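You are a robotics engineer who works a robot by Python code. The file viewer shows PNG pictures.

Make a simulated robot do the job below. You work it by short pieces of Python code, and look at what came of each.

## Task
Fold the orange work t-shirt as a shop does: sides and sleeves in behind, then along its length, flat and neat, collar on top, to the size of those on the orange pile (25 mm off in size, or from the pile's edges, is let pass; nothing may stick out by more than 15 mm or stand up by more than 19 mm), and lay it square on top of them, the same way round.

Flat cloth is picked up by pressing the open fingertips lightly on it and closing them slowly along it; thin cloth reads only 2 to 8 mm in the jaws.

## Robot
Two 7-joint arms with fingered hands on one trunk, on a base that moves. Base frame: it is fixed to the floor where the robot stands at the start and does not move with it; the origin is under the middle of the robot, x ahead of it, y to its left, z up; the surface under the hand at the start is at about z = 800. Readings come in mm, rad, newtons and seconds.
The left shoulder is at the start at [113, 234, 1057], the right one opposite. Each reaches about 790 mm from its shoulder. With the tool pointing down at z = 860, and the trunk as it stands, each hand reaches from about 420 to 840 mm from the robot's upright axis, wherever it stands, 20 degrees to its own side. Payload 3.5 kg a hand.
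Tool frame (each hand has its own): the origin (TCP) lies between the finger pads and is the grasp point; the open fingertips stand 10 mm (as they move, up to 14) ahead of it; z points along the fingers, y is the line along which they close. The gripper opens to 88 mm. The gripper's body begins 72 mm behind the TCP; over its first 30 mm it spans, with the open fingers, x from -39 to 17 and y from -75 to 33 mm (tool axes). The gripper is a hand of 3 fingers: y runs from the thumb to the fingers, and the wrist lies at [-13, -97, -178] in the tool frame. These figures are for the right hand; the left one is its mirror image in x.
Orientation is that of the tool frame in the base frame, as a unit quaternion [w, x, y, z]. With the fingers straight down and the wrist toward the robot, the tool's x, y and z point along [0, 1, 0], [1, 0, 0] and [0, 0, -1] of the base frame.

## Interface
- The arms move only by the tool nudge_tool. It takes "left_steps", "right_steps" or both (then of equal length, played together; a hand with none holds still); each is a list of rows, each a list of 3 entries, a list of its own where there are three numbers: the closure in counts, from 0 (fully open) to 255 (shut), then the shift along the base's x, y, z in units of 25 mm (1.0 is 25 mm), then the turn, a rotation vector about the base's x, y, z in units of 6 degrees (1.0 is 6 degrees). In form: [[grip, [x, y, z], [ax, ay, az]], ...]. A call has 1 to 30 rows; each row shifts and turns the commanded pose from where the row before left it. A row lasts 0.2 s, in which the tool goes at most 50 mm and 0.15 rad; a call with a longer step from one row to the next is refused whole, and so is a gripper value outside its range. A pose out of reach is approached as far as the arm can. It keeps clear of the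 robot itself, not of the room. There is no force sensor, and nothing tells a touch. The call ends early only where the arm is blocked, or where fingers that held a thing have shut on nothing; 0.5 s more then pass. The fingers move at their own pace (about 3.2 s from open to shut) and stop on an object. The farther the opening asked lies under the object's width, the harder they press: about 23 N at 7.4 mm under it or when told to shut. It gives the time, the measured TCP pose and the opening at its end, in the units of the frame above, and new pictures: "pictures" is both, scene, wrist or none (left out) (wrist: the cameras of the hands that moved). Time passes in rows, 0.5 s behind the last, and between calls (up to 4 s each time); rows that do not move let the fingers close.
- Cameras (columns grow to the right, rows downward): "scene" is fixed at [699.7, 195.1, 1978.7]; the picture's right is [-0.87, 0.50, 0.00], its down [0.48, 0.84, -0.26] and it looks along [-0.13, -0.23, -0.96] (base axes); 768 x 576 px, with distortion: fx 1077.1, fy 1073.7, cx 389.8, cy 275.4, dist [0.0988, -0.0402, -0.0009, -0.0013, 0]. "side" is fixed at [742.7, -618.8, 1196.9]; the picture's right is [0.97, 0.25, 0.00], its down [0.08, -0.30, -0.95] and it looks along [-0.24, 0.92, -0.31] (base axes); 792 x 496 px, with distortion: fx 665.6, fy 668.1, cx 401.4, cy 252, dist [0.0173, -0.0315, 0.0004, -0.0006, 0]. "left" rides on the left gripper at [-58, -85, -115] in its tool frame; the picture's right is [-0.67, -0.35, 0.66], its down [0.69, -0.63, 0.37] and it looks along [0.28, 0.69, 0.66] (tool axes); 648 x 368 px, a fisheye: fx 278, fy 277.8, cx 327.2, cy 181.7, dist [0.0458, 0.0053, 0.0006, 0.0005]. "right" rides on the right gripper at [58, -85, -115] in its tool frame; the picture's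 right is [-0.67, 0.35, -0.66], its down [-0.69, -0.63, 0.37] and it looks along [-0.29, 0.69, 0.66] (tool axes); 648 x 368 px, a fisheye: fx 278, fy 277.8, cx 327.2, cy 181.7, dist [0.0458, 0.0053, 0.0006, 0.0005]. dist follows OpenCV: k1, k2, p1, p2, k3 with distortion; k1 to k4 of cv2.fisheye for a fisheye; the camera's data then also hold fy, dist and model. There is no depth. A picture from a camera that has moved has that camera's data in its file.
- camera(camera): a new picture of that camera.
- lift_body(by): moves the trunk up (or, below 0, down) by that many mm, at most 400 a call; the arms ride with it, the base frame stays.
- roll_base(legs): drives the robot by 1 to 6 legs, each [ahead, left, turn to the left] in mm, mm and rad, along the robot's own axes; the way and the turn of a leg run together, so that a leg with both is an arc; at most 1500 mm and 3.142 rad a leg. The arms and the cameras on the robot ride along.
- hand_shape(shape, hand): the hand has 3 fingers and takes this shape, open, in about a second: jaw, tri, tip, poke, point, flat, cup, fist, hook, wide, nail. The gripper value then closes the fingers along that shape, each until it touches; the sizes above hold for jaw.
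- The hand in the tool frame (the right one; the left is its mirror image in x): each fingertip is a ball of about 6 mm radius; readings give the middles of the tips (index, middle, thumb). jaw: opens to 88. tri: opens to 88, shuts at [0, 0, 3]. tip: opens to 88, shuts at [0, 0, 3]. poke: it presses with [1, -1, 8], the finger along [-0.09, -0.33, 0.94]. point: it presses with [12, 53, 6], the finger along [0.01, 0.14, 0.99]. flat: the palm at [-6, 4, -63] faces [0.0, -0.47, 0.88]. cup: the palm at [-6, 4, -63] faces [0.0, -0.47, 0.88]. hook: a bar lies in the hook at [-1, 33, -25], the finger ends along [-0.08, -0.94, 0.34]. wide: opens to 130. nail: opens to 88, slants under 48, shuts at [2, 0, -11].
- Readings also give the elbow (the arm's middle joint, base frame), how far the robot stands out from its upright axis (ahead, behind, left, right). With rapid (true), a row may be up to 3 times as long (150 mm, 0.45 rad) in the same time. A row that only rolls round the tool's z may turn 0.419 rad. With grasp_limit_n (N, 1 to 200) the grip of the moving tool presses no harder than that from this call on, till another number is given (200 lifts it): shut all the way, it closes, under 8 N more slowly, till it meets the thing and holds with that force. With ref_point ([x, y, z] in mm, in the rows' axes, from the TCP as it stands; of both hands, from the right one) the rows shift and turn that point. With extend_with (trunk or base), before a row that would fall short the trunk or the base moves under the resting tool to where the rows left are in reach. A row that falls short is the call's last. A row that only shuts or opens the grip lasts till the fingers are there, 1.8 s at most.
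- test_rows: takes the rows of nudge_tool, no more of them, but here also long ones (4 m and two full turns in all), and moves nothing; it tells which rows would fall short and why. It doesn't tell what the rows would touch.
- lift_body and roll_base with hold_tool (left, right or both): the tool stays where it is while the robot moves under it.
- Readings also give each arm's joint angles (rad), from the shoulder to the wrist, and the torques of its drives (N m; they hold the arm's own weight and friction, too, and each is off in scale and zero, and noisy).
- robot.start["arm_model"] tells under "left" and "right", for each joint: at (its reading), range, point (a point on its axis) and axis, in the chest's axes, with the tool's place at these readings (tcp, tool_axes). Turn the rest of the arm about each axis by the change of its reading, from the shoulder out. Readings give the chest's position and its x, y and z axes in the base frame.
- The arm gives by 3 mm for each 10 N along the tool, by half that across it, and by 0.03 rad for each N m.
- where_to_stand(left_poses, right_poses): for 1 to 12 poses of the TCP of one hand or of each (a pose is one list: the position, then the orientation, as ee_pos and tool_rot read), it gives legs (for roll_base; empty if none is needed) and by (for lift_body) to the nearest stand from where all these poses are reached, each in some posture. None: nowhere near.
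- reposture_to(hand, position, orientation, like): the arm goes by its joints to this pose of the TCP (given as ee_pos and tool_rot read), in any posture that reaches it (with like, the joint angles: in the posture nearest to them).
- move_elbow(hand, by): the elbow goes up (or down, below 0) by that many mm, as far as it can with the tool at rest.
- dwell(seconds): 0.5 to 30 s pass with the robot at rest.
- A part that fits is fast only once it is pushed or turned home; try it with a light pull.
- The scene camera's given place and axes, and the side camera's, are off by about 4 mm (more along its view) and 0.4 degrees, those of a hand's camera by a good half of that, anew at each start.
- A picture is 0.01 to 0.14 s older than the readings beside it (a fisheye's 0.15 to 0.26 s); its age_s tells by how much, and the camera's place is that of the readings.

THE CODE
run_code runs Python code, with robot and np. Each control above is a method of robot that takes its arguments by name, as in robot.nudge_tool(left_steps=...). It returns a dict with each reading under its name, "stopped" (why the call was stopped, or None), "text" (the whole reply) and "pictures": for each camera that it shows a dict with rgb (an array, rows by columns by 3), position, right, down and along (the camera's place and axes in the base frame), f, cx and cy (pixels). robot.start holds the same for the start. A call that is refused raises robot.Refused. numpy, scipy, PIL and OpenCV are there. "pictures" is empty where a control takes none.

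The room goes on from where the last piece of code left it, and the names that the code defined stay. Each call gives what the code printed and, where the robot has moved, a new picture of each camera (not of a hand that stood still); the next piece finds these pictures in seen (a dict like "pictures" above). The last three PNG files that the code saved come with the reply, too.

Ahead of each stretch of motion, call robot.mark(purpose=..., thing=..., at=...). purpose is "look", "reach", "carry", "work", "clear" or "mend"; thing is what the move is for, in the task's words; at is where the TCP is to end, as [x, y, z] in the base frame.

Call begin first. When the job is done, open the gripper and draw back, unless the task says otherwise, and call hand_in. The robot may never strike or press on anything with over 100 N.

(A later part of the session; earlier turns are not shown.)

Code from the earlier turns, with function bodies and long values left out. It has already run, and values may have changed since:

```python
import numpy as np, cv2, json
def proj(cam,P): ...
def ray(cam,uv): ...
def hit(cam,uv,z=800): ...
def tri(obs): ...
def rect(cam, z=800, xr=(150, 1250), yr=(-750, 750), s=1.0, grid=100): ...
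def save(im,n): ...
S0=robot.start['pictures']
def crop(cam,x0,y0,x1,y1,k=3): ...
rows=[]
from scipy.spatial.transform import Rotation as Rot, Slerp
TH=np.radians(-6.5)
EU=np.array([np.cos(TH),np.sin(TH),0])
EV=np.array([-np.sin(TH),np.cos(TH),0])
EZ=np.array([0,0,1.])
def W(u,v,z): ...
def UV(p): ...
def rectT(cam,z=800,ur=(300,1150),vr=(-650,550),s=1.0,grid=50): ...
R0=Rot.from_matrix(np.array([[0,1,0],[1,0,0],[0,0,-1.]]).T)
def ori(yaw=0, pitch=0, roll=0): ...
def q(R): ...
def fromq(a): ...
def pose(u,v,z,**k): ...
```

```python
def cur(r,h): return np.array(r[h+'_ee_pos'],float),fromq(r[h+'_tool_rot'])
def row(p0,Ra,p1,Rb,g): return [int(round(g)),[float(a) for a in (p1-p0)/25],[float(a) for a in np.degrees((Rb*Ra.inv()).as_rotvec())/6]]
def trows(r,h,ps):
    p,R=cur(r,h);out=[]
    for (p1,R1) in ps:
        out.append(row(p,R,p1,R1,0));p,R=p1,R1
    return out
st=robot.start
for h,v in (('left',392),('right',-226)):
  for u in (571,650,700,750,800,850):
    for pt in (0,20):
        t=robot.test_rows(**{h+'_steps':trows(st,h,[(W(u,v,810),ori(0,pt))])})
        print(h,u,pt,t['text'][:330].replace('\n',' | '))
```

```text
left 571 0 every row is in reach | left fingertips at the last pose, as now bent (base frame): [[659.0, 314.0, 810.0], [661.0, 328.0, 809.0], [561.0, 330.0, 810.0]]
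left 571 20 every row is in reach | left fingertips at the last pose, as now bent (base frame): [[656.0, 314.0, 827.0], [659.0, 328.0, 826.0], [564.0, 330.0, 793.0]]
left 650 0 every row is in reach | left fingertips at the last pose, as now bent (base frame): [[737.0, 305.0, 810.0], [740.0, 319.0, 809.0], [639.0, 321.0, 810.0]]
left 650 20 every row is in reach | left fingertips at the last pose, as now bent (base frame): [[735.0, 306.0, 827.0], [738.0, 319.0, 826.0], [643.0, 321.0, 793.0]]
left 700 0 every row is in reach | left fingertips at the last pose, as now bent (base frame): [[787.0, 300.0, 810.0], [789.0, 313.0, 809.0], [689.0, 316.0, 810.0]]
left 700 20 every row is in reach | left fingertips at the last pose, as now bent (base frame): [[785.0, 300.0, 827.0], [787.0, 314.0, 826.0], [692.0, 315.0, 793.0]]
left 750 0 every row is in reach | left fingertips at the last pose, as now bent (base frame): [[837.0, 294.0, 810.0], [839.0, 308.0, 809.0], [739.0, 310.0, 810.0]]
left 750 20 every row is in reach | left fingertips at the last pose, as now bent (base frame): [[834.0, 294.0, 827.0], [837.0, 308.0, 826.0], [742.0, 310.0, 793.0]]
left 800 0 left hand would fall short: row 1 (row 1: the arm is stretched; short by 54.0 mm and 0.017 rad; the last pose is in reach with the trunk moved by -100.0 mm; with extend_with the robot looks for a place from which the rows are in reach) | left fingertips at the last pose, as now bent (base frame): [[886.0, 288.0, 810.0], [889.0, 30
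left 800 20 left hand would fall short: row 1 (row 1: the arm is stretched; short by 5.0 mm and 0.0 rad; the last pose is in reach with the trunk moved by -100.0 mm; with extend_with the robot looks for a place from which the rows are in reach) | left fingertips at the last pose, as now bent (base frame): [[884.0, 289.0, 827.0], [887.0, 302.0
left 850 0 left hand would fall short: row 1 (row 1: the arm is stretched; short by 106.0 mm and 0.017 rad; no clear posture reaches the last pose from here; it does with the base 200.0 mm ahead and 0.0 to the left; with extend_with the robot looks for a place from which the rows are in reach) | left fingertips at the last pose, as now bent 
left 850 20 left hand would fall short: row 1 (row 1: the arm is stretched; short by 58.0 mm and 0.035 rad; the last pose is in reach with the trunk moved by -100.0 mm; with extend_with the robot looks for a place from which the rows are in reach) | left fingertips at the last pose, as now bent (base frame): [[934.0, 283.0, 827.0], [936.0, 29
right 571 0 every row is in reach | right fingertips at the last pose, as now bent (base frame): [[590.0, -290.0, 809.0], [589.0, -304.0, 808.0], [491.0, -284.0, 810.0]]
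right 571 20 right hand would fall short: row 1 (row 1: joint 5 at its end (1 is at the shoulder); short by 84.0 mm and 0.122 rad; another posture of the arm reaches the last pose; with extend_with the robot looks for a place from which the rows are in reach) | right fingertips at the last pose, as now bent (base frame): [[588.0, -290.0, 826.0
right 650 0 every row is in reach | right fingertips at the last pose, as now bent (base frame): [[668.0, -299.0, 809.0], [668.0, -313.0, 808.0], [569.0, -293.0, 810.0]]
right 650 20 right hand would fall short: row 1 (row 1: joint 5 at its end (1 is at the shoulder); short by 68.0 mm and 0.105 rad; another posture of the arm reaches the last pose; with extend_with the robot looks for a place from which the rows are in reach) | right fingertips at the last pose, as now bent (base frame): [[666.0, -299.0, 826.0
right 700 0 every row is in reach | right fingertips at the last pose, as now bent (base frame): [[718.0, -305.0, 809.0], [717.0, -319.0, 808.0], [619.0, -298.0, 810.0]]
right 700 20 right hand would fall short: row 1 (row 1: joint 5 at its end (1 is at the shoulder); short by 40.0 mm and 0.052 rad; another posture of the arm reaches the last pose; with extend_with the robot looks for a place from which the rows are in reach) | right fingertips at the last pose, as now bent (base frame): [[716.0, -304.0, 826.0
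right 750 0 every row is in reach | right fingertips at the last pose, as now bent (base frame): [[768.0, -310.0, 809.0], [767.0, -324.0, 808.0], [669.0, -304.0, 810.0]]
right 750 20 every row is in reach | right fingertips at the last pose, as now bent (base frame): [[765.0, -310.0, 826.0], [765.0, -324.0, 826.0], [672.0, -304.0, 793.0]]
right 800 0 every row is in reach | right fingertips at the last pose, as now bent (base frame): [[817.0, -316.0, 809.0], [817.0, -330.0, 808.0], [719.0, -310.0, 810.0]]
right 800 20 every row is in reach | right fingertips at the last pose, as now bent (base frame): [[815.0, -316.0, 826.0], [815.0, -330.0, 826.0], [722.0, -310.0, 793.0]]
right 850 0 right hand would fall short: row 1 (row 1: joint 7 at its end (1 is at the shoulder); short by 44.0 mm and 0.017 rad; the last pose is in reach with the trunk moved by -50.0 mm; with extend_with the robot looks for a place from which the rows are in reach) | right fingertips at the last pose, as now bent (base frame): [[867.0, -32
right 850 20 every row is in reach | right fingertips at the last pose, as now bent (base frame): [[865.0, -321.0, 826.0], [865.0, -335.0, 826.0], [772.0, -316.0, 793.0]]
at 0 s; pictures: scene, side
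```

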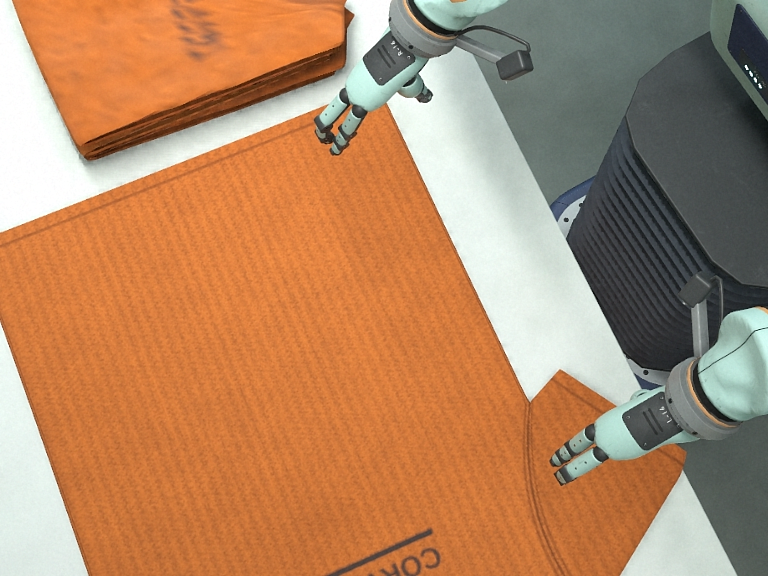

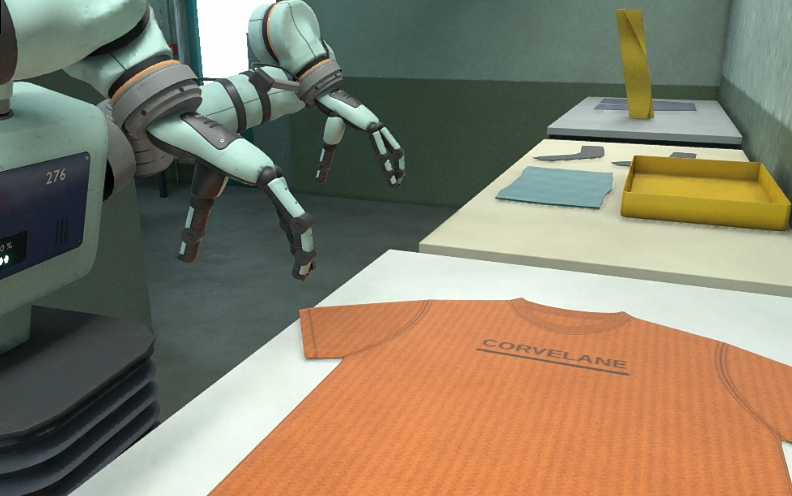

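```python
def emu(r,stand,p,R):
    # pose as it would be relative to the robot if it stood at stand=(u,v,yaw deg), put into present robot frame
    bx,by,bh=r['robot x, y, heading']
    Rs=Rot.from_euler('z',TH+np.radians(stand[2])); Rc=Rot.from_euler('z',bh)
    T=Rc*Rs.inv()
    return T.apply(p-W(stand[0],stand[1],0))+np.array([bx,by,0]),T*R
def short(t):
    s=t['text']; i=s.find('left fingertips'); j=s.find('right fingertips'); k=min([a for a in (i,j) if a>=0]+[len(s)])
    return s[:k].replace('\n',' | ').replace('; with extend_with the robot looks for a place from which the rows are in reach','')
def etest(r,stand,L,Rr):
    kw={}
    for h,seq in (('left',L),('right',Rr)):
        if seq: kw[h+'_steps']=trows(r,h,[emu(r,stand,W(*a[:3]),ori(*a[3:])) for a in seq])
    return short(robot.test_rows(**kw))
for stand in ((60,80,0),(60,120,0)):
  for N in (480,510):
    def sq(v): return [(571,v,810),(N+240,v,1050),(N+25,v,815),(N+25,v,880),(N+282,v,870),(N+282,v,810),(N+40,v,1050),(N+260,v,815),(N+260,v,900)]
    print(stand,N,etest(st,stand,sq(392),sq(-226)))
for stand in ((60,80,0),(60,150,0),(60,220,0),(60,300,-25),(70,400,-40)):
    N=490
    L=[(N+260,392,900),(N+262,88,900,-90),(N+262,88,812,-90),(N+262,88,1220,-90)]
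    Rr=[(N+260,-226,900),(N+20,88,900,-90),(N+20,88,812,-90),(N+20,88,1220,-90)]
    print(stand,etest(st,stand,L[1:],Rr[1:]))
```

```text
(60, 80, 0) 480 every row is in reach | 
(60, 80, 0) 510 every row is in reach | 
(60, 120, 0) 480 right hand would fall short: row 2 (row 2: joint 7 at its end (1 is at the shoulder); short by 6.0 mm and 0.0 rad; another posture of the arm reaches the last pose) | 
(60, 120, 0) 510 right hand would fall short: row 2 (row 2: joint 7 at its end (1 is at the shoulder); short by 30.0 mm and 0.0 rad; another posture of the arm reaches the last pose) | 
(60, 80, 0) left hand would fall short: row 1, 2, 3 (row 1: the arm would meet the other arm; short by 12.0 mm and 0.052 rad; no clear posture reaches the last pose from here; it does with the base 200.0 mm ahead and 0.0 to the left) | right hand would fall short: row 1, 2, 3 (row 1: the arm would meet the other arm; short by 5.0 mm and 0.035 rad; the last pose is in reach with the trunk moved by 100.0 mm) | 
(60, 150, 0) left hand would fall short: row 1, 2, 3 (row 1: the arm is stretched; short by 26.0 mm and 0.105 rad; no clear posture reaches the last pose from here; it does with the base 200.0 mm ahead and 0.0 to the left) | right hand would fall short: row 3 (row 3: joint 1, 6 at its end (1 is at the shoulder); short by 30.0 mm and 0.0 rad; the last pose is in reach with the trunk moved by 50.0 mm) | 
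(60, 220, 0) left hand would fall short: row 1, 2, 3 (row 1: the arm is stretched; short by 50.0 mm and 0.192 rad; no clear posture reaches the last pose from here; it does with the base 200.0 mm ahead and 0.0 to the left and the trunk moved by 150.0) | right hand would fall short: row 3 (row 3: joint 1, 6 at its end (1 is at the shoulder); short by 27.0 mm and 0.0 rad; the last pose is in reach with the trunk moved by 50.0 mm) | 
(60, 300, -25) left hand would fall short: row 3 (row 3: the arm is stretched; short by 182.0 mm and 0.0 rad; no clear posture reaches the last pose from here; it does with the base 200.0 mm ahead and 0.0 to the left) | 
(70, 400, -40) left hand would fall short: row 3 (row 3: the arm is stretched; short by 134.0 mm and 0.0 rad; no clear posture reaches the last pose from here; it does with the base 100.0 mm ahead and 0.0 to the left and the trunk moved by 150.0) | right hand would fall short: row 3 (row 3: the arm would meet the robot's body; short by 14.0 mm and 0.0 rad; the last pose is in reach with the trunk moved by 50.0 mm) |
at 0 s; pictures: scene, side
```

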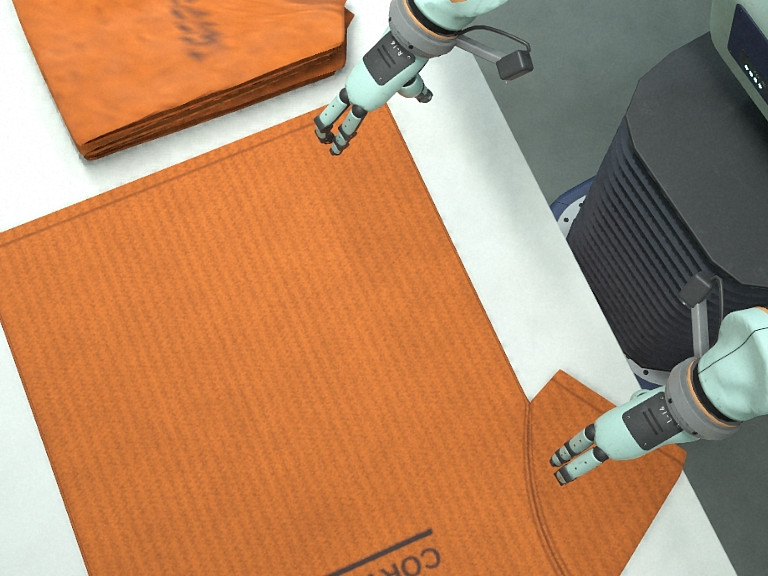

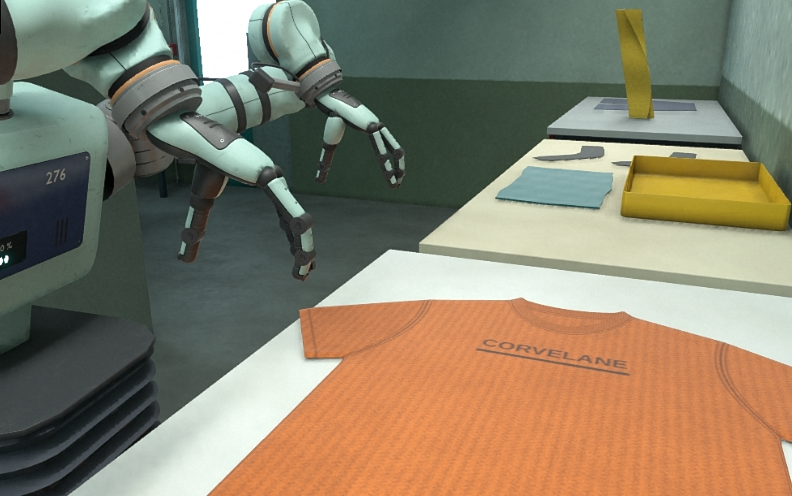

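```python
import time,re
def brief(s):
    out=[]
    for part in s.split('|'):
        m=re.search(r'(left|right) hand would fall short: row ([\d, ]+) \((row \d+: [^;]*); short by ([\d.]+)',part)
        if m: out.append(f"{m.group(1)[0].upper()} rows {m.group(2)} [{m.group(3)[:45]}] {m.group(4)}")
    return ' ; '.join(out) if out else s[:40]
t0=time.time()
for N in (420,450,480):
    def sq(v): return [(571,v,810),(N+240,v,1050),(N+25,v,815),(N+25,v,880),(N+282,v,870),(N+282,v,810),(N+40,v,1050),(N+260,v,815),(N+260,v,900)]
    print('here',N,brief(etest(st,(0,0,6.5),sq(392),sq(-226))))
for N in (420,460):
  for stand in ((60,150,0),(60,200,-15),(60,260,-25),(60,320,-35),(60,380,-35),(60,420,-45)):
    L=[(N+262,88,900,-90),(N+262,88,812,-90),(N+262,88,1000,-90),(N+262,88,1150,-90,15)]
    Rr=[(N+20,88,900,-90),(N+20,88,812,-90),(N+20,88,1000,-90),(N+20,88,1150,-90,15)]
    print(N,stand,brief(etest(st,stand,L,Rr)))
print(time.time()-t0)
```

```text
here 420 R rows 3, 4 [row 3: joint 4, 5 at its end (1 is at the sho] 22.0
here 450 every row is in reach | 
here 480 L rows 5, 6 [row 5: the arm is stretched] 7.0
420 (60, 150, 0) R rows 4 [row 4: joint 1, 6 at its end (1 is at the sho] 23.0
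420 (60, 200, -15) R rows 4 [row 4: joint 1, 6 at its end (1 is at the sho] 8.0
420 (60, 260, -25) every row is in reach | 
420 (60, 320, -35) every row is in reach | 
420 (60, 380, -35) every row is in reach | 
420 (60, 420, -45) every row is in reach | 
460 (60, 150, 0) L rows 2, 3, 4 [row 2: the arm is stretched] 44.0 ; R rows 4 [row 4: joint 1, 6 at its end (1 is at the sho] 12.0
460 (60, 200, -15) R rows 4 [row 4: the arm would meet the robot's body] 13.0
460 (60, 260, -25) every row is in reach | 
460 (60, 320, -35) every row is in reach | 
460 (60, 380, -35) every row is in reach | 
460 (60, 420, -45) every row is in reach | 
22.23878312110901
at 0 s; pictures: scene, side
```

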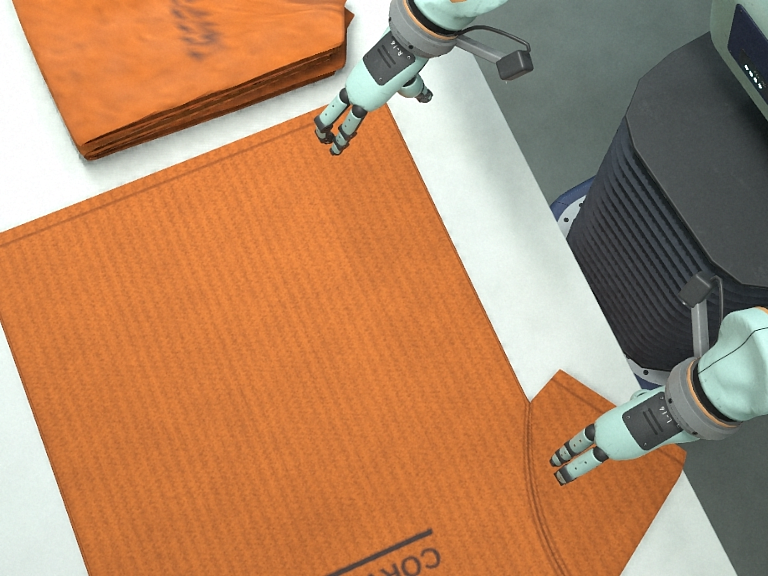

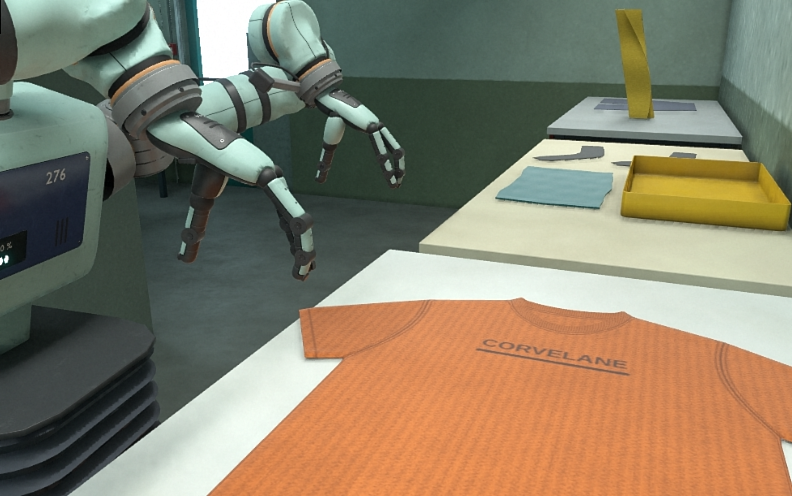

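```python
from scipy.interpolate import PchipInterpolator
CMD={h:list(cur(st,h))+[0] for h in ('left','right')}
last=st
LOG=[]
def plan(h,wps,n,ease=True):
    # wps: list of (u,v,z,R or None,grip or None[,t]); smooth path through them in n rows
    p0,Ra,g0=CMD[h]
    P=[p0];RR=[Ra];G=[g0];T=[]
    for w in wps:
        P.append(W(*w[:3]));RR.append(w[3] if len(w)>3 and w[3] is not None else RR[-1]);G.append(w[4] if len(w)>4 and w[4] is not None else G[-1])
        if len(w)>5:T.append(w[5])
    P=np.array(P)
    if T: s=np.array([0]+T,float)
    else:
        d=np.linalg.norm(np.diff(P,axis=0),axis=1)+1e-3; s=np.r_[0,np.cumsum(d)]
    s/=s[-1]
    t=np.arange(1,n+1)/n
    if ease:
        tt=np.linspace(0,1,400); vel=np.minimum(1,np.minimum(tt,1-tt)/0.2+0.15); c=np.r_[0,np.cumsum((vel[1:]+vel[:-1])/2)]; t=np.interp(t,tt,c/c[-1])
    t=np.clip(t,0,1)
    Q=UV(P)
    pp=PchipInterpolator(s,Q)(t) if len(P)>2 else Q[0]+(Q[1]-Q[0])*t[:,None]
    rr=Slerp(s,Rot.concatenate(RR))(t); gg=np.interp(t,s,G)
    return [(W(*pp[i]),rr[i],gg[i]) for i in range(n)]
def mkrows(h,seq):
    p,R,_=CMD[h];out=[]
    for p1,R1,g in seq: out.append(row(p,R,p1,R1,g));p,R=p1,R1
    return out
def show(r):
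    for h in ('left','right'):
        p,R=cur(r,h)
        print(h,'uvz',UV(p).round(1),'err',UV(p-CMD[h][0]).round(1),'rot',np.degrees((R*CMD[h][1].inv()).as_rotvec()).round(1),'w',r[h+'_width'],'tips',r[h+'_fingertips'],'\n   q',r[h+'_joint angles'],'tq',r[h+'_joint torques'])
    print('t',r['clock'],'stopped',r['stopped'],'chest',r['chest position'],'base',r['robot x, y, heading'])
def test(L=None,R=None):
    kw={h+'_steps':mkrows(h,s) for h,s in (('left',L),('right',R)) if s}
    return short(robot.test_rows(**kw))
def go(L=None,R=None,quiet=False,check=True,**k):
    global last
    if check:
        t=test(L,R)
        if 'every row is in reach' not in t: print('NOT RUN:',t); return None
    kw={h+'_steps':mkrows(h,s) for h,s in (('left',L),('right',R)) if s}
    r=robot.nudge_tool(**kw,**k)
    for h,s in (('left',L),('right',R)):
        if s: CMD[h]=list(s[-1])
    last=r;LOG.append(r)
    if not quiet or r['stopped']: show(r)
    if r['stopped']: print(r['text'])
    return r
VL,VR=392,-224
robot.mark(purpose='reach',thing='orange work t-shirt, near side fold line at shoulder and hem',at=W(570,VL,830).tolist())
L=plan('left',[(560,VL-15,900,ori(),128),(570,VL,830,ori(),128)],14)
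R=plan('right',[(565,VR+8,900,ori(),128),(570,VR,830,ori(),128)],14)
r=go(L,R)
```

```text
left uvz [568.8 391.8 831.5] err [-1.2 -0.2  1.5] rot [ 0.   0.  -0.1] w 43.2 tips [[-4.7, 28.2, 3.4], [8.8, 28.0, 3.5], [0.2, -30.0, 1.1]] 
   q [1.016, 1.311, -0.696, 1.754, 1.429, -1.236, 0.946] tq [14.63, 5.09, 4.2, 0.68, -0.07, 0.15, 0.04]
right uvz [ 569.3 -224.5  831.7] err [-0.7 -0.5  1.7] rot [0.  0.2 0.2] w 43.5 tips [[4.3, 27.5, 3.2], [-8.8, 27.1, 3.5], [-0.2, -29.8, 2.2]] 
   q [1.459, 1.518, -1.34, 2.135, -2.571, 1.239, -2.155] tq [9.86, 5.61, 5.4, -1.3, -0.36, -0.23, 0.02]
t 3.9 stopped None chest [53.8, 0.1, 1051.1] base [-2.8, -1.4, 0.001]
at 4 s; pictures: scene, right, left, side
```

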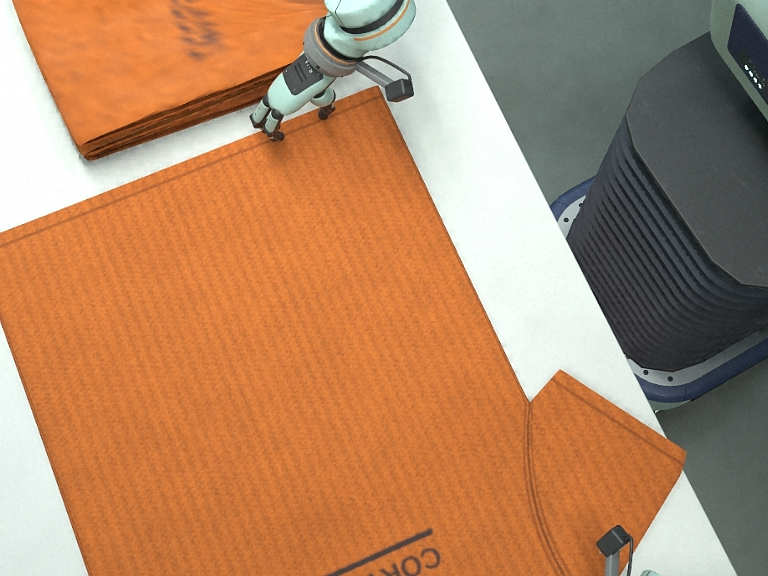

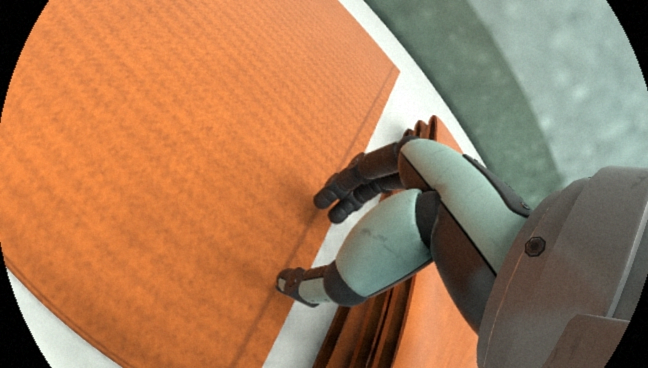

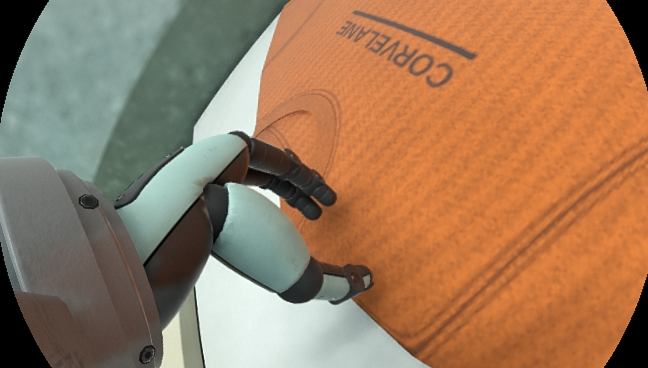

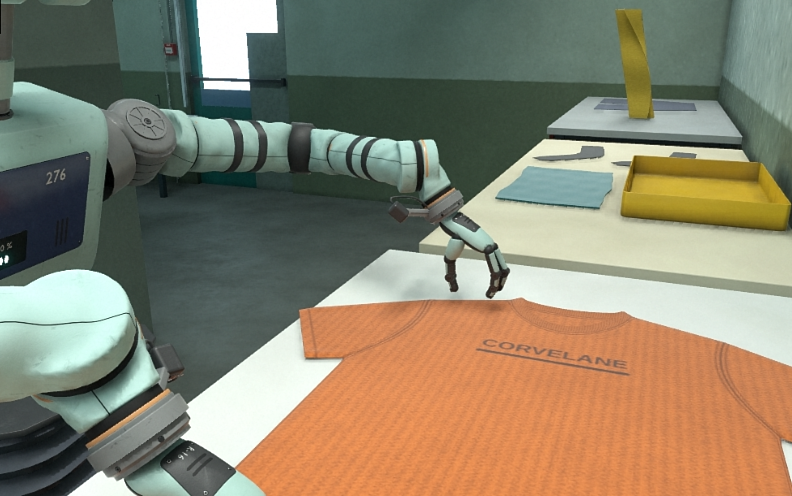

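```python
S1=dict(seen)
a=rectT(S1['left'],ur=(450,850),vr=(200,480),s=2.2); b=rectT(S0['left'],ur=(450,850),vr=(200,480),s=2.2)
save(np.hstack([a,b]),'a.png')
a=rectT(S1['right'],ur=(400,1000),vr=(-340,-140),s=1.6); b=rectT(S1['scene'],ur=(400,1000),vr=(-340,-140),s=1.6);c=rectT(S0['right'],ur=(400,1000),vr=(-340,-140),s=1.6)
save(np.hstack([a,b,c]),'b.png')
save(crop(S1['right'],270,80,500,368,3),'c.png')
print(UV(tri([(S1['left'],(475,57)),(S0['left'],(392.5,179))])[0]), tri([(S1['left'],(475,57)),(S0['left'],(392.5,179)),(S0['right'],(97,38.5))]))
print(tri([(S1['left'],(353,12.5)),(S0['left'],(349,111.5)),(S0['right'],(190,15.5))]))
```

```text
[615.33541751 254.05708051 802.6409436 ] (array([640.08832995, 182.47513532, 801.60591047]), [[1.9, 1.5], [0.0, -0.3], [0.5, -0.8]])
(array([834.81454659, 163.2436365 , 799.15798049]), [[1.9, 1.4], [0.4, -0.6], [0.3, -1.5]])
at 4 s; pictures: a.png, b.png, c.png
```

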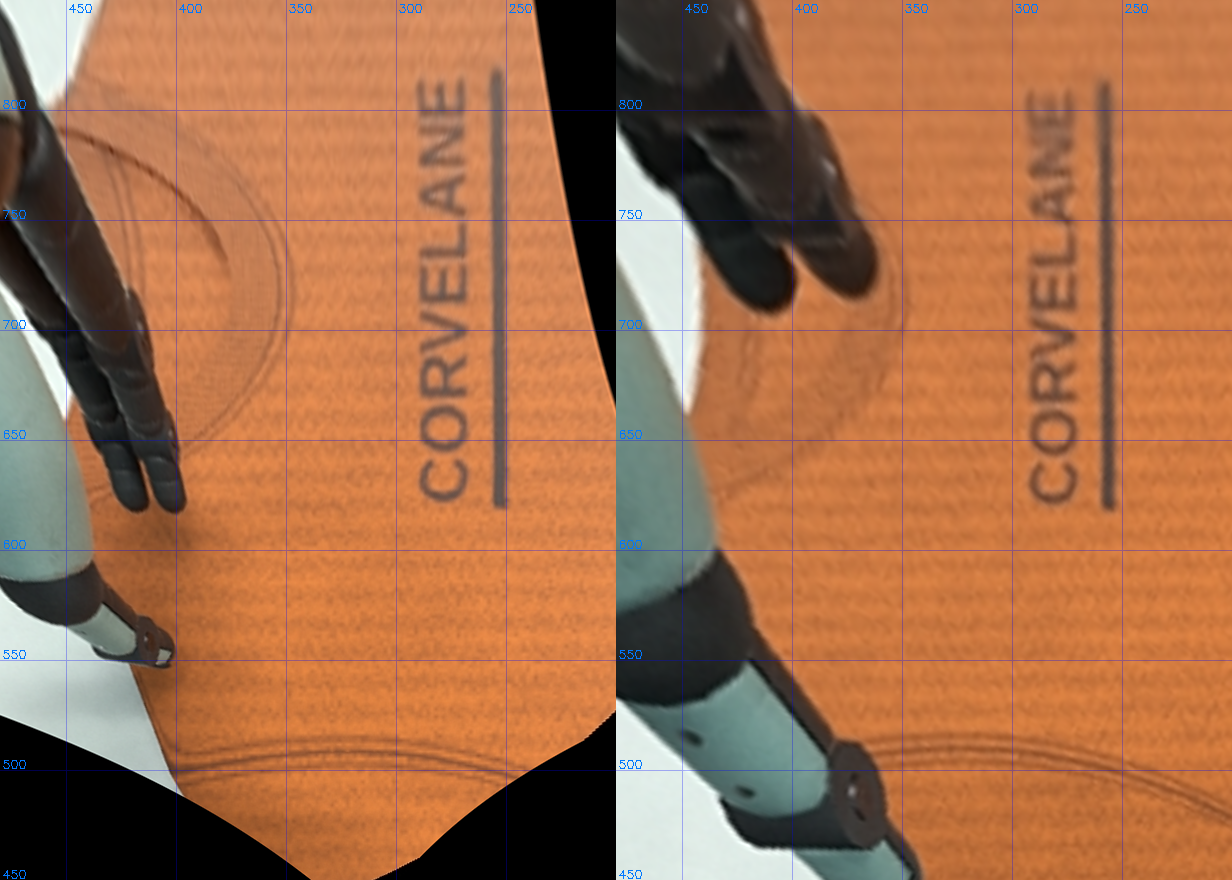

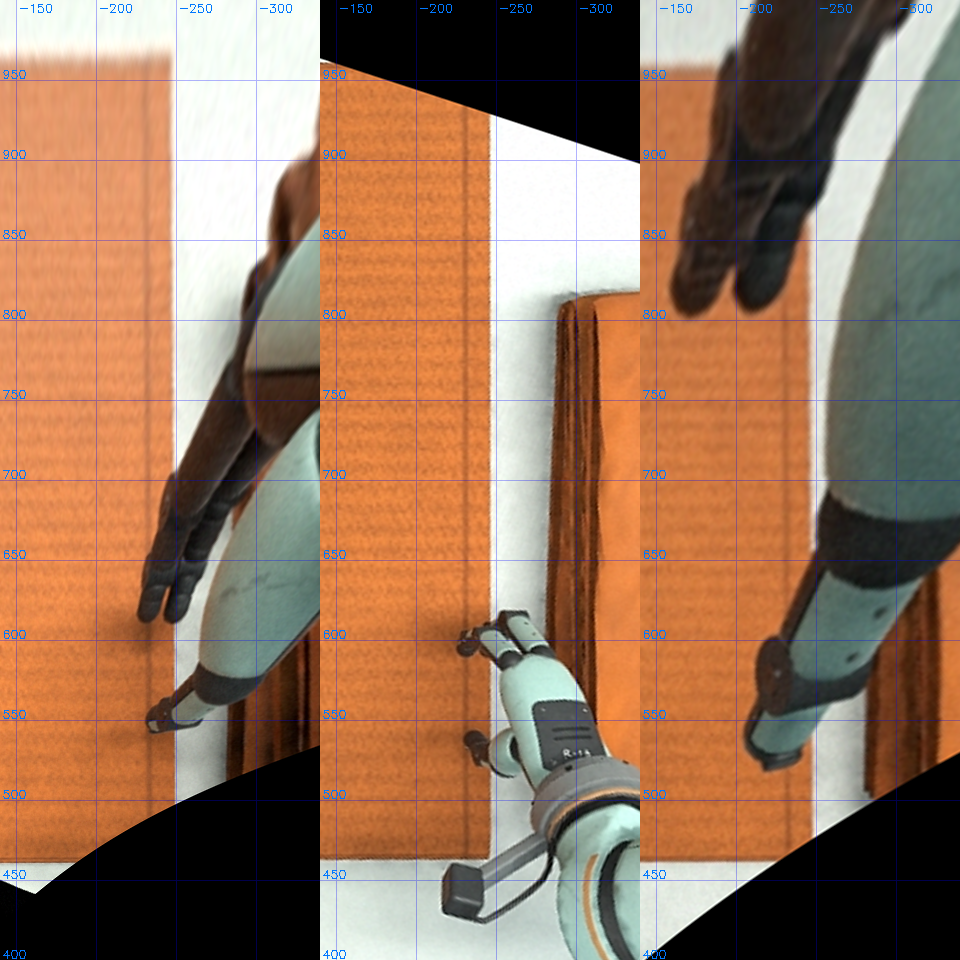

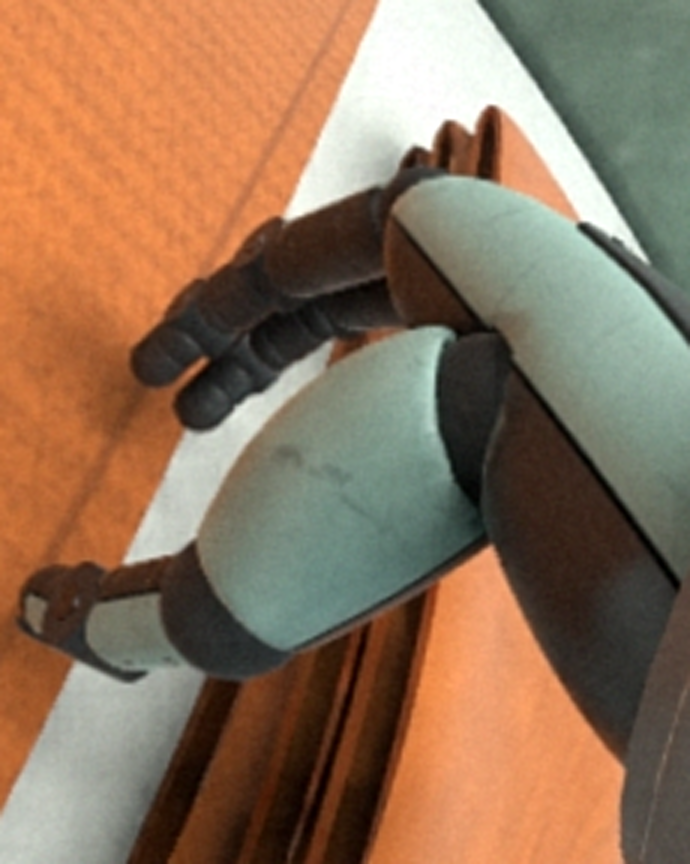

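```python
robot.mark(purpose='reach',thing='orange work t-shirt, near side fold line at shoulder and hem',at=W(571,VL,807).tolist())
L=plan('left',[(571.5,VL,807,ori(0,-1.5))],6)
R=plan('right',[(571.5,VR,807,ori(0,-1))],6)
r=go(L,R)
```

```text
left uvz [570.5 392.1 810.7] err [-1.   0.1  3.7] rot [ 0.1 -0.4 -0.1] w 43.5 tips [[-4.7, 28.2, 3.4], [8.8, 28.0, 3.5], [0.2, -30.0, 1.1]] 
   q [1.004, 1.271, -0.716, 1.712, 1.401, -1.22, 0.923] tq [11.98, 4.26, 3.19, 0.29, -0.15, -0.2, -0.03]
right uvz [ 570.4 -223.9  811.5] err [-1.1  0.1  4.5] rot [-0.2 -0.3 -0.1] w 43.7 tips [[4.3, 27.5, 3.2], [-8.8, 27.1, 3.5], [-0.2, -29.8, 2.2]] 
   q [1.422, 1.482, -1.354, 2.103, -2.606, 1.22, -2.129] tq [7.02, 4.22, 2.17, -1.01, 0.2, 0.54, -0.09]
t 5.4 stopped None chest [52.2, 0.3, 1051.5] base [-2.8, -1.4, 0.001]
at 5 s; pictures: scene, right, left, side
```

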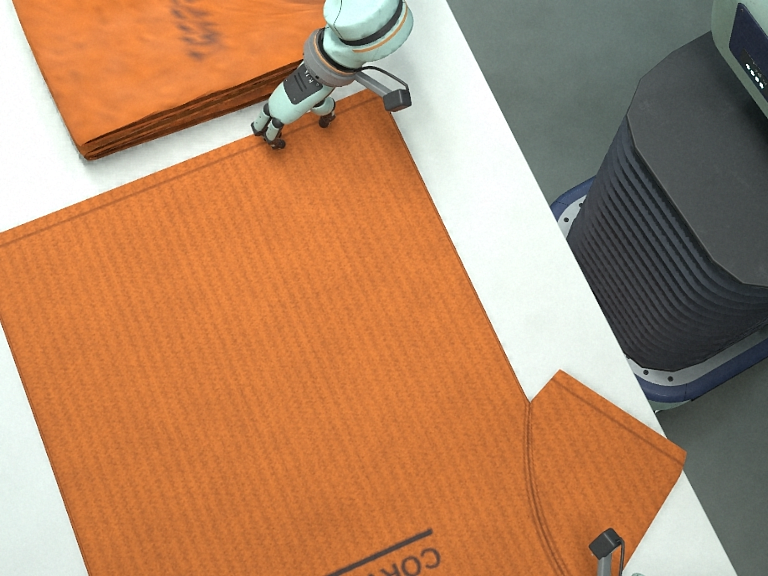

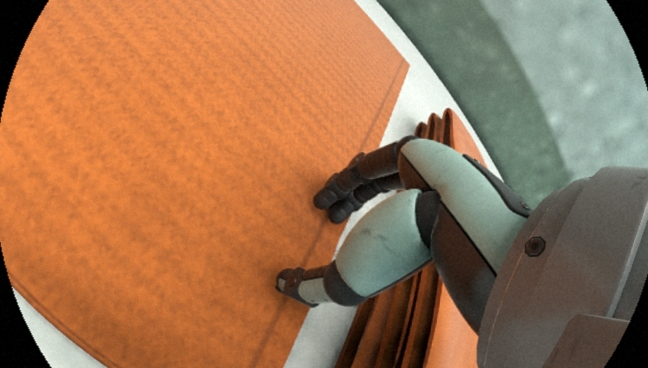

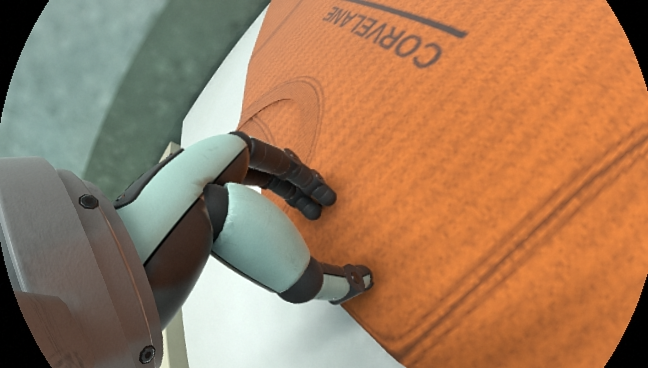

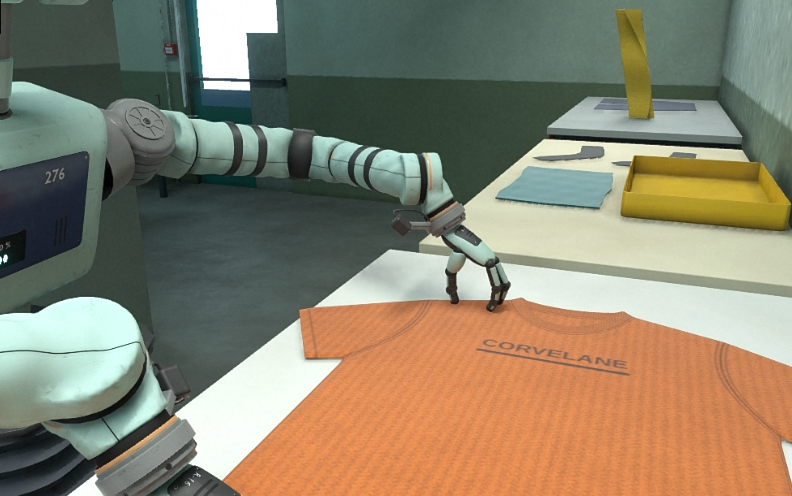

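```python
robot.mark(purpose='work',thing='pinch the orange t-shirt on its near side fold line',at=W(571,VL,810).tolist())
def closing(h,n=11,hold=3,du=0,dv=0,dz=0,g=255):
    p,R,g0=CMD[h]; out=[]
    for i in range(1,n+1):
        f=i/n; out.append((p+W(du,dv,dz)*f,R,g0+(g-g0)*f))
    return out+[out[-1]]*hold
r=go(closing('left'),closing('right'))
save(np.hstack([crop(robot.camera(camera='left')['pictures']['left'],220,130,420,330,3),crop(robot.camera(camera='right')['pictures']['right'],230,130,430,330,3)]),'a.png')
```

```text
left uvz [570.4 392.1 810.1] err [-1.1  0.1  3.1] rot [ 0.2 -0.2 -0.2] w 8.1 tips [[-10.2, 7.9, 1.8], [9.1, 10.9, 2.1], [-3.7, -3.9, 0.3]] 
   q [1.004, 1.272, -0.716, 1.714, 1.403, -1.223, 0.925] tq [13.5, 4.43, 3.55, 0.81, 0.14, 0.04, 0.09]
right uvz [ 570.8 -224.2  811. ] err [-0.7 -0.2  4. ] rot [-0.1 -0.1 -0.3] w 6.0 tips [[9.0, 7.0, 3.2], [-10.0, 7.2, 1.9], [0.8, -1.1, 0.0]] 
   q [1.422, 1.48, -1.354, 2.103, -2.602, 1.223, -2.131] tq [8.06, 4.26, 3.38, -0.62, 0.06, 0.07, -0.06]
t 9.2 stopped None chest [52.8, 0.1, 1051.2] base [-2.8, -1.4, 0.001]
at 9 s; pictures: scene, right, left, side, a.png
```

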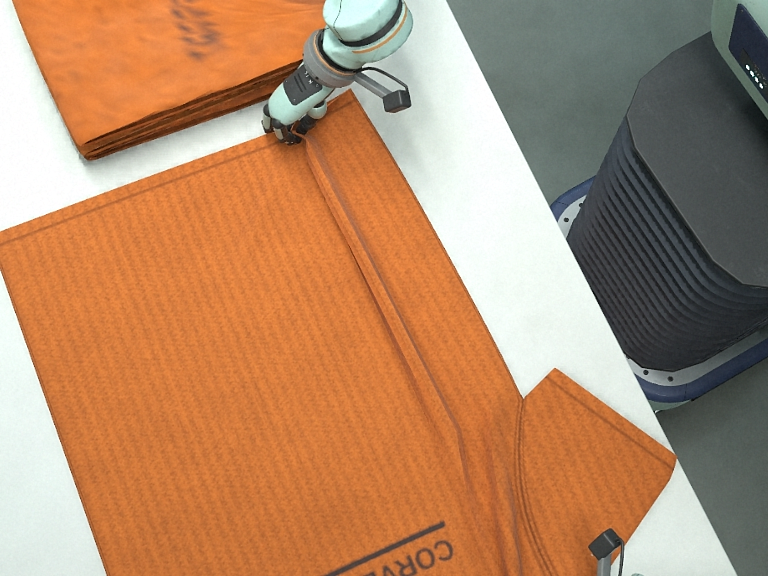

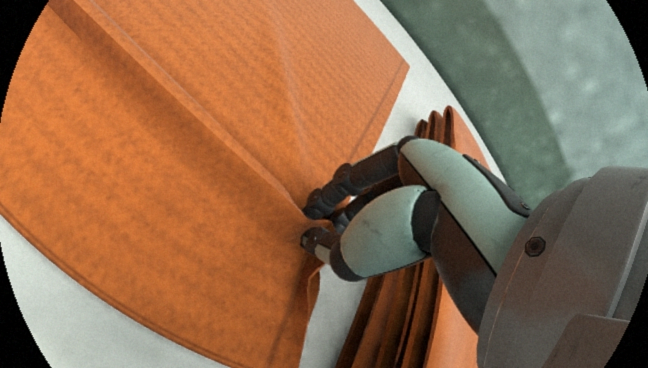

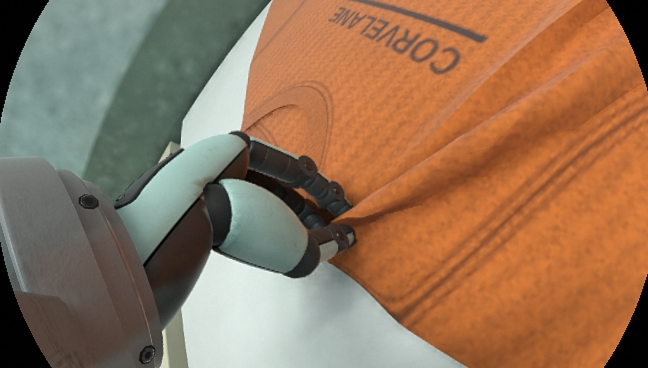

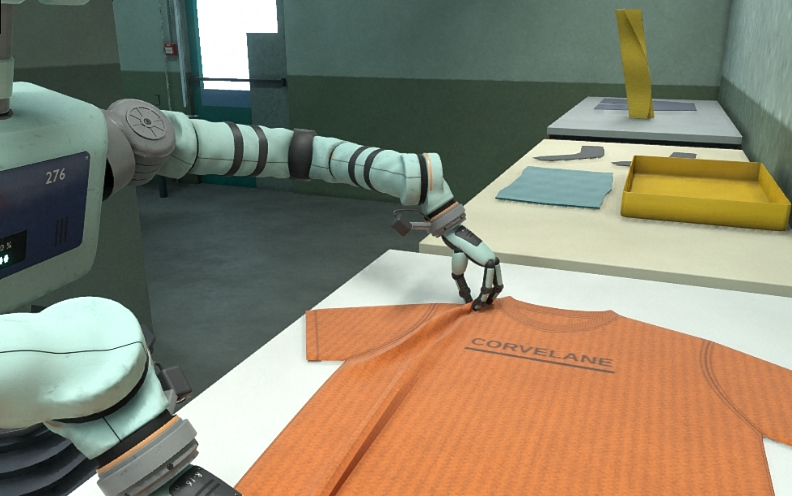

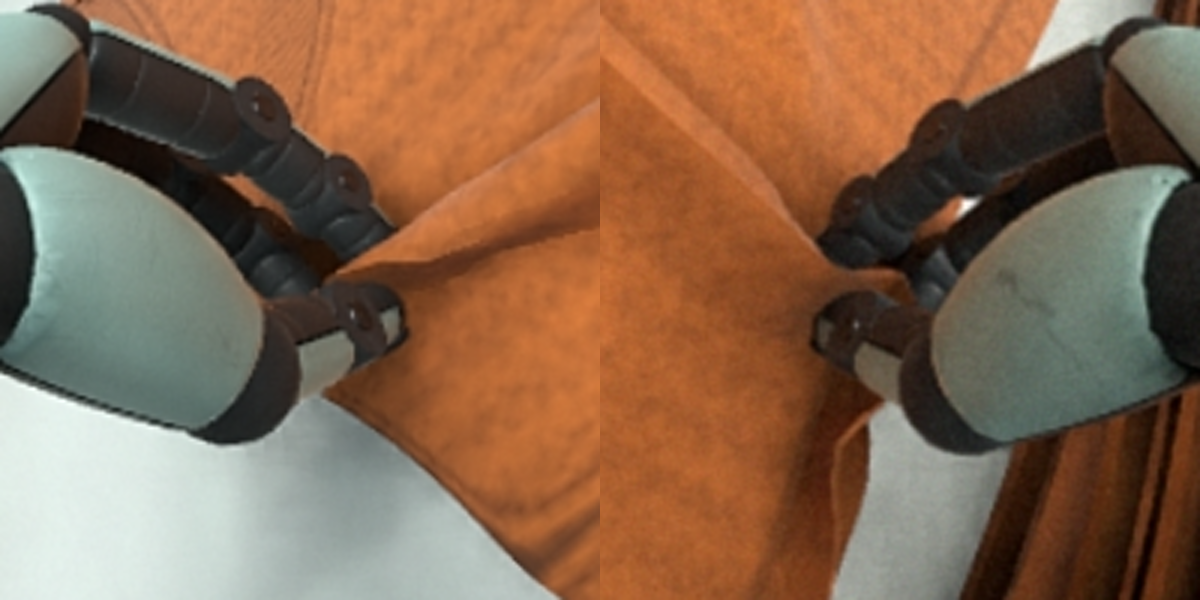

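```python
robot.mark(purpose='work',thing='fold the near side and sleeve of the orange t-shirt in behind',at=W(690,VL,1070).tolist())
L=plan('left',[(574,VL,835,ori()),(600,VL+2,910,ori())],8)
R=plan('right',[(574,VR,835,ori()),(600,VR-2,910,ori())],8)
r=go(L,R)
```

```text
left uvz [599.5 393.1 911.5] err [-0.5 -0.9  1.5] rot [-0.  -0.2  0. ] w 6.4 tips [[-11.4, 6.9, 3.2], [8.8, 10.1, 2.3], [-4.9, -3.6, 0.6]] 
   q [1.232, 1.283, -0.689, 1.621, 1.614, -1.426, 0.908] tq [16.44, 4.8, 4.37, 0.81, -0.29, 0.08, 0.08]
right uvz [ 598.8 -225.8  911.3] err [-1.2  0.2  1.3] rot [ 0.   0.2 -0.1] w 5.3 tips [[5.3, 8.3, 2.5], [-10.0, 7.2, 1.9], [-1.1, -1.1, -0.6]] 
   q [1.62, 1.527, -1.267, 2.019, -2.363, 1.356, -2.389] tq [9.86, 5.22, 5.69, -1.8, -0.47, -0.3, 0.02]
t 11.4 stopped None chest [54.3, -0.0, 1051.1] base [-2.8, -1.4, 0.001]
at 11 s; pictures: scene, right, left, side
```

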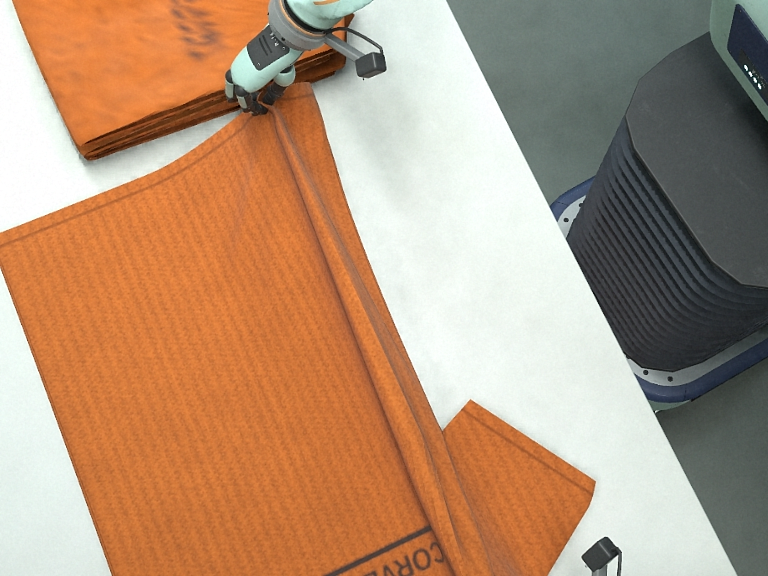

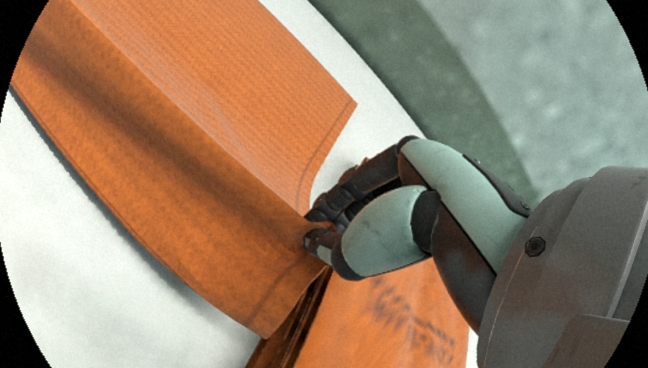

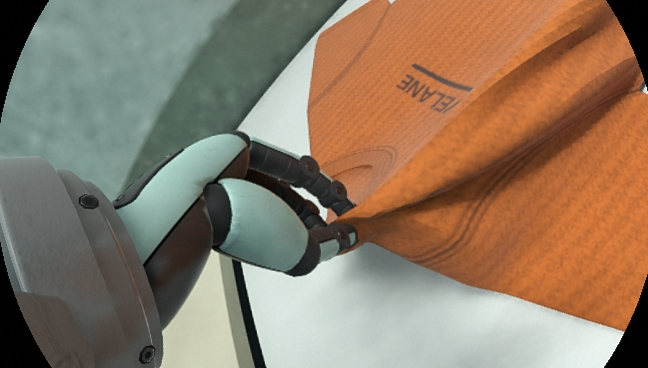

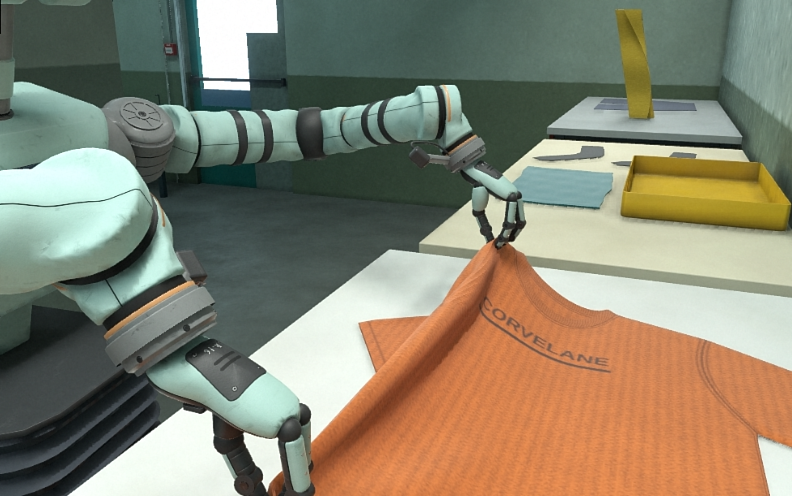

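```python
L=plan('left',[(640,VL+3,1000),(685,VL+3,1065)],11)
R=plan('right',[(640,VR-3,1000),(685,VR-3,1065)],11)
r=go(L,R)
```

```text
left uvz [ 683.8  394.8 1066.7] err [-1.2 -0.2  1.7] rot [ 0.1 -0.2  0.2] w 6.2 tips [[-11.4, 6.9, 3.2], [8.8, 10.1, 2.3], [-4.9, -3.6, 0.6]] 
   q [1.768, 0.976, -0.71, 0.902, 1.721, -1.747, 0.675] tq [21.21, 3.09, 2.91, 1.64, -0.1, 0.07, 0.09]
right uvz [ 684.3 -226.9 1066.3] err [-0.7  0.1  1.3] rot [-0.1 -0.1 -0.1] w 5.3 tips [[5.3, 8.3, 2.5], [-10.0, 7.2, 1.9], [-1.1, -1.1, -0.6]] 
   q [1.979, 1.311, -1.279, 1.438, -2.189, 1.606, -2.902] tq [13.3, 3.39, 5.21, -2.21, -0.44, -0.36, -0.02]
t 15.5 stopped None chest [54.6, -0.1, 1052.3] base [-2.8, -1.4, 0.001]
at 16 s; pictures: scene, right, left, side
```

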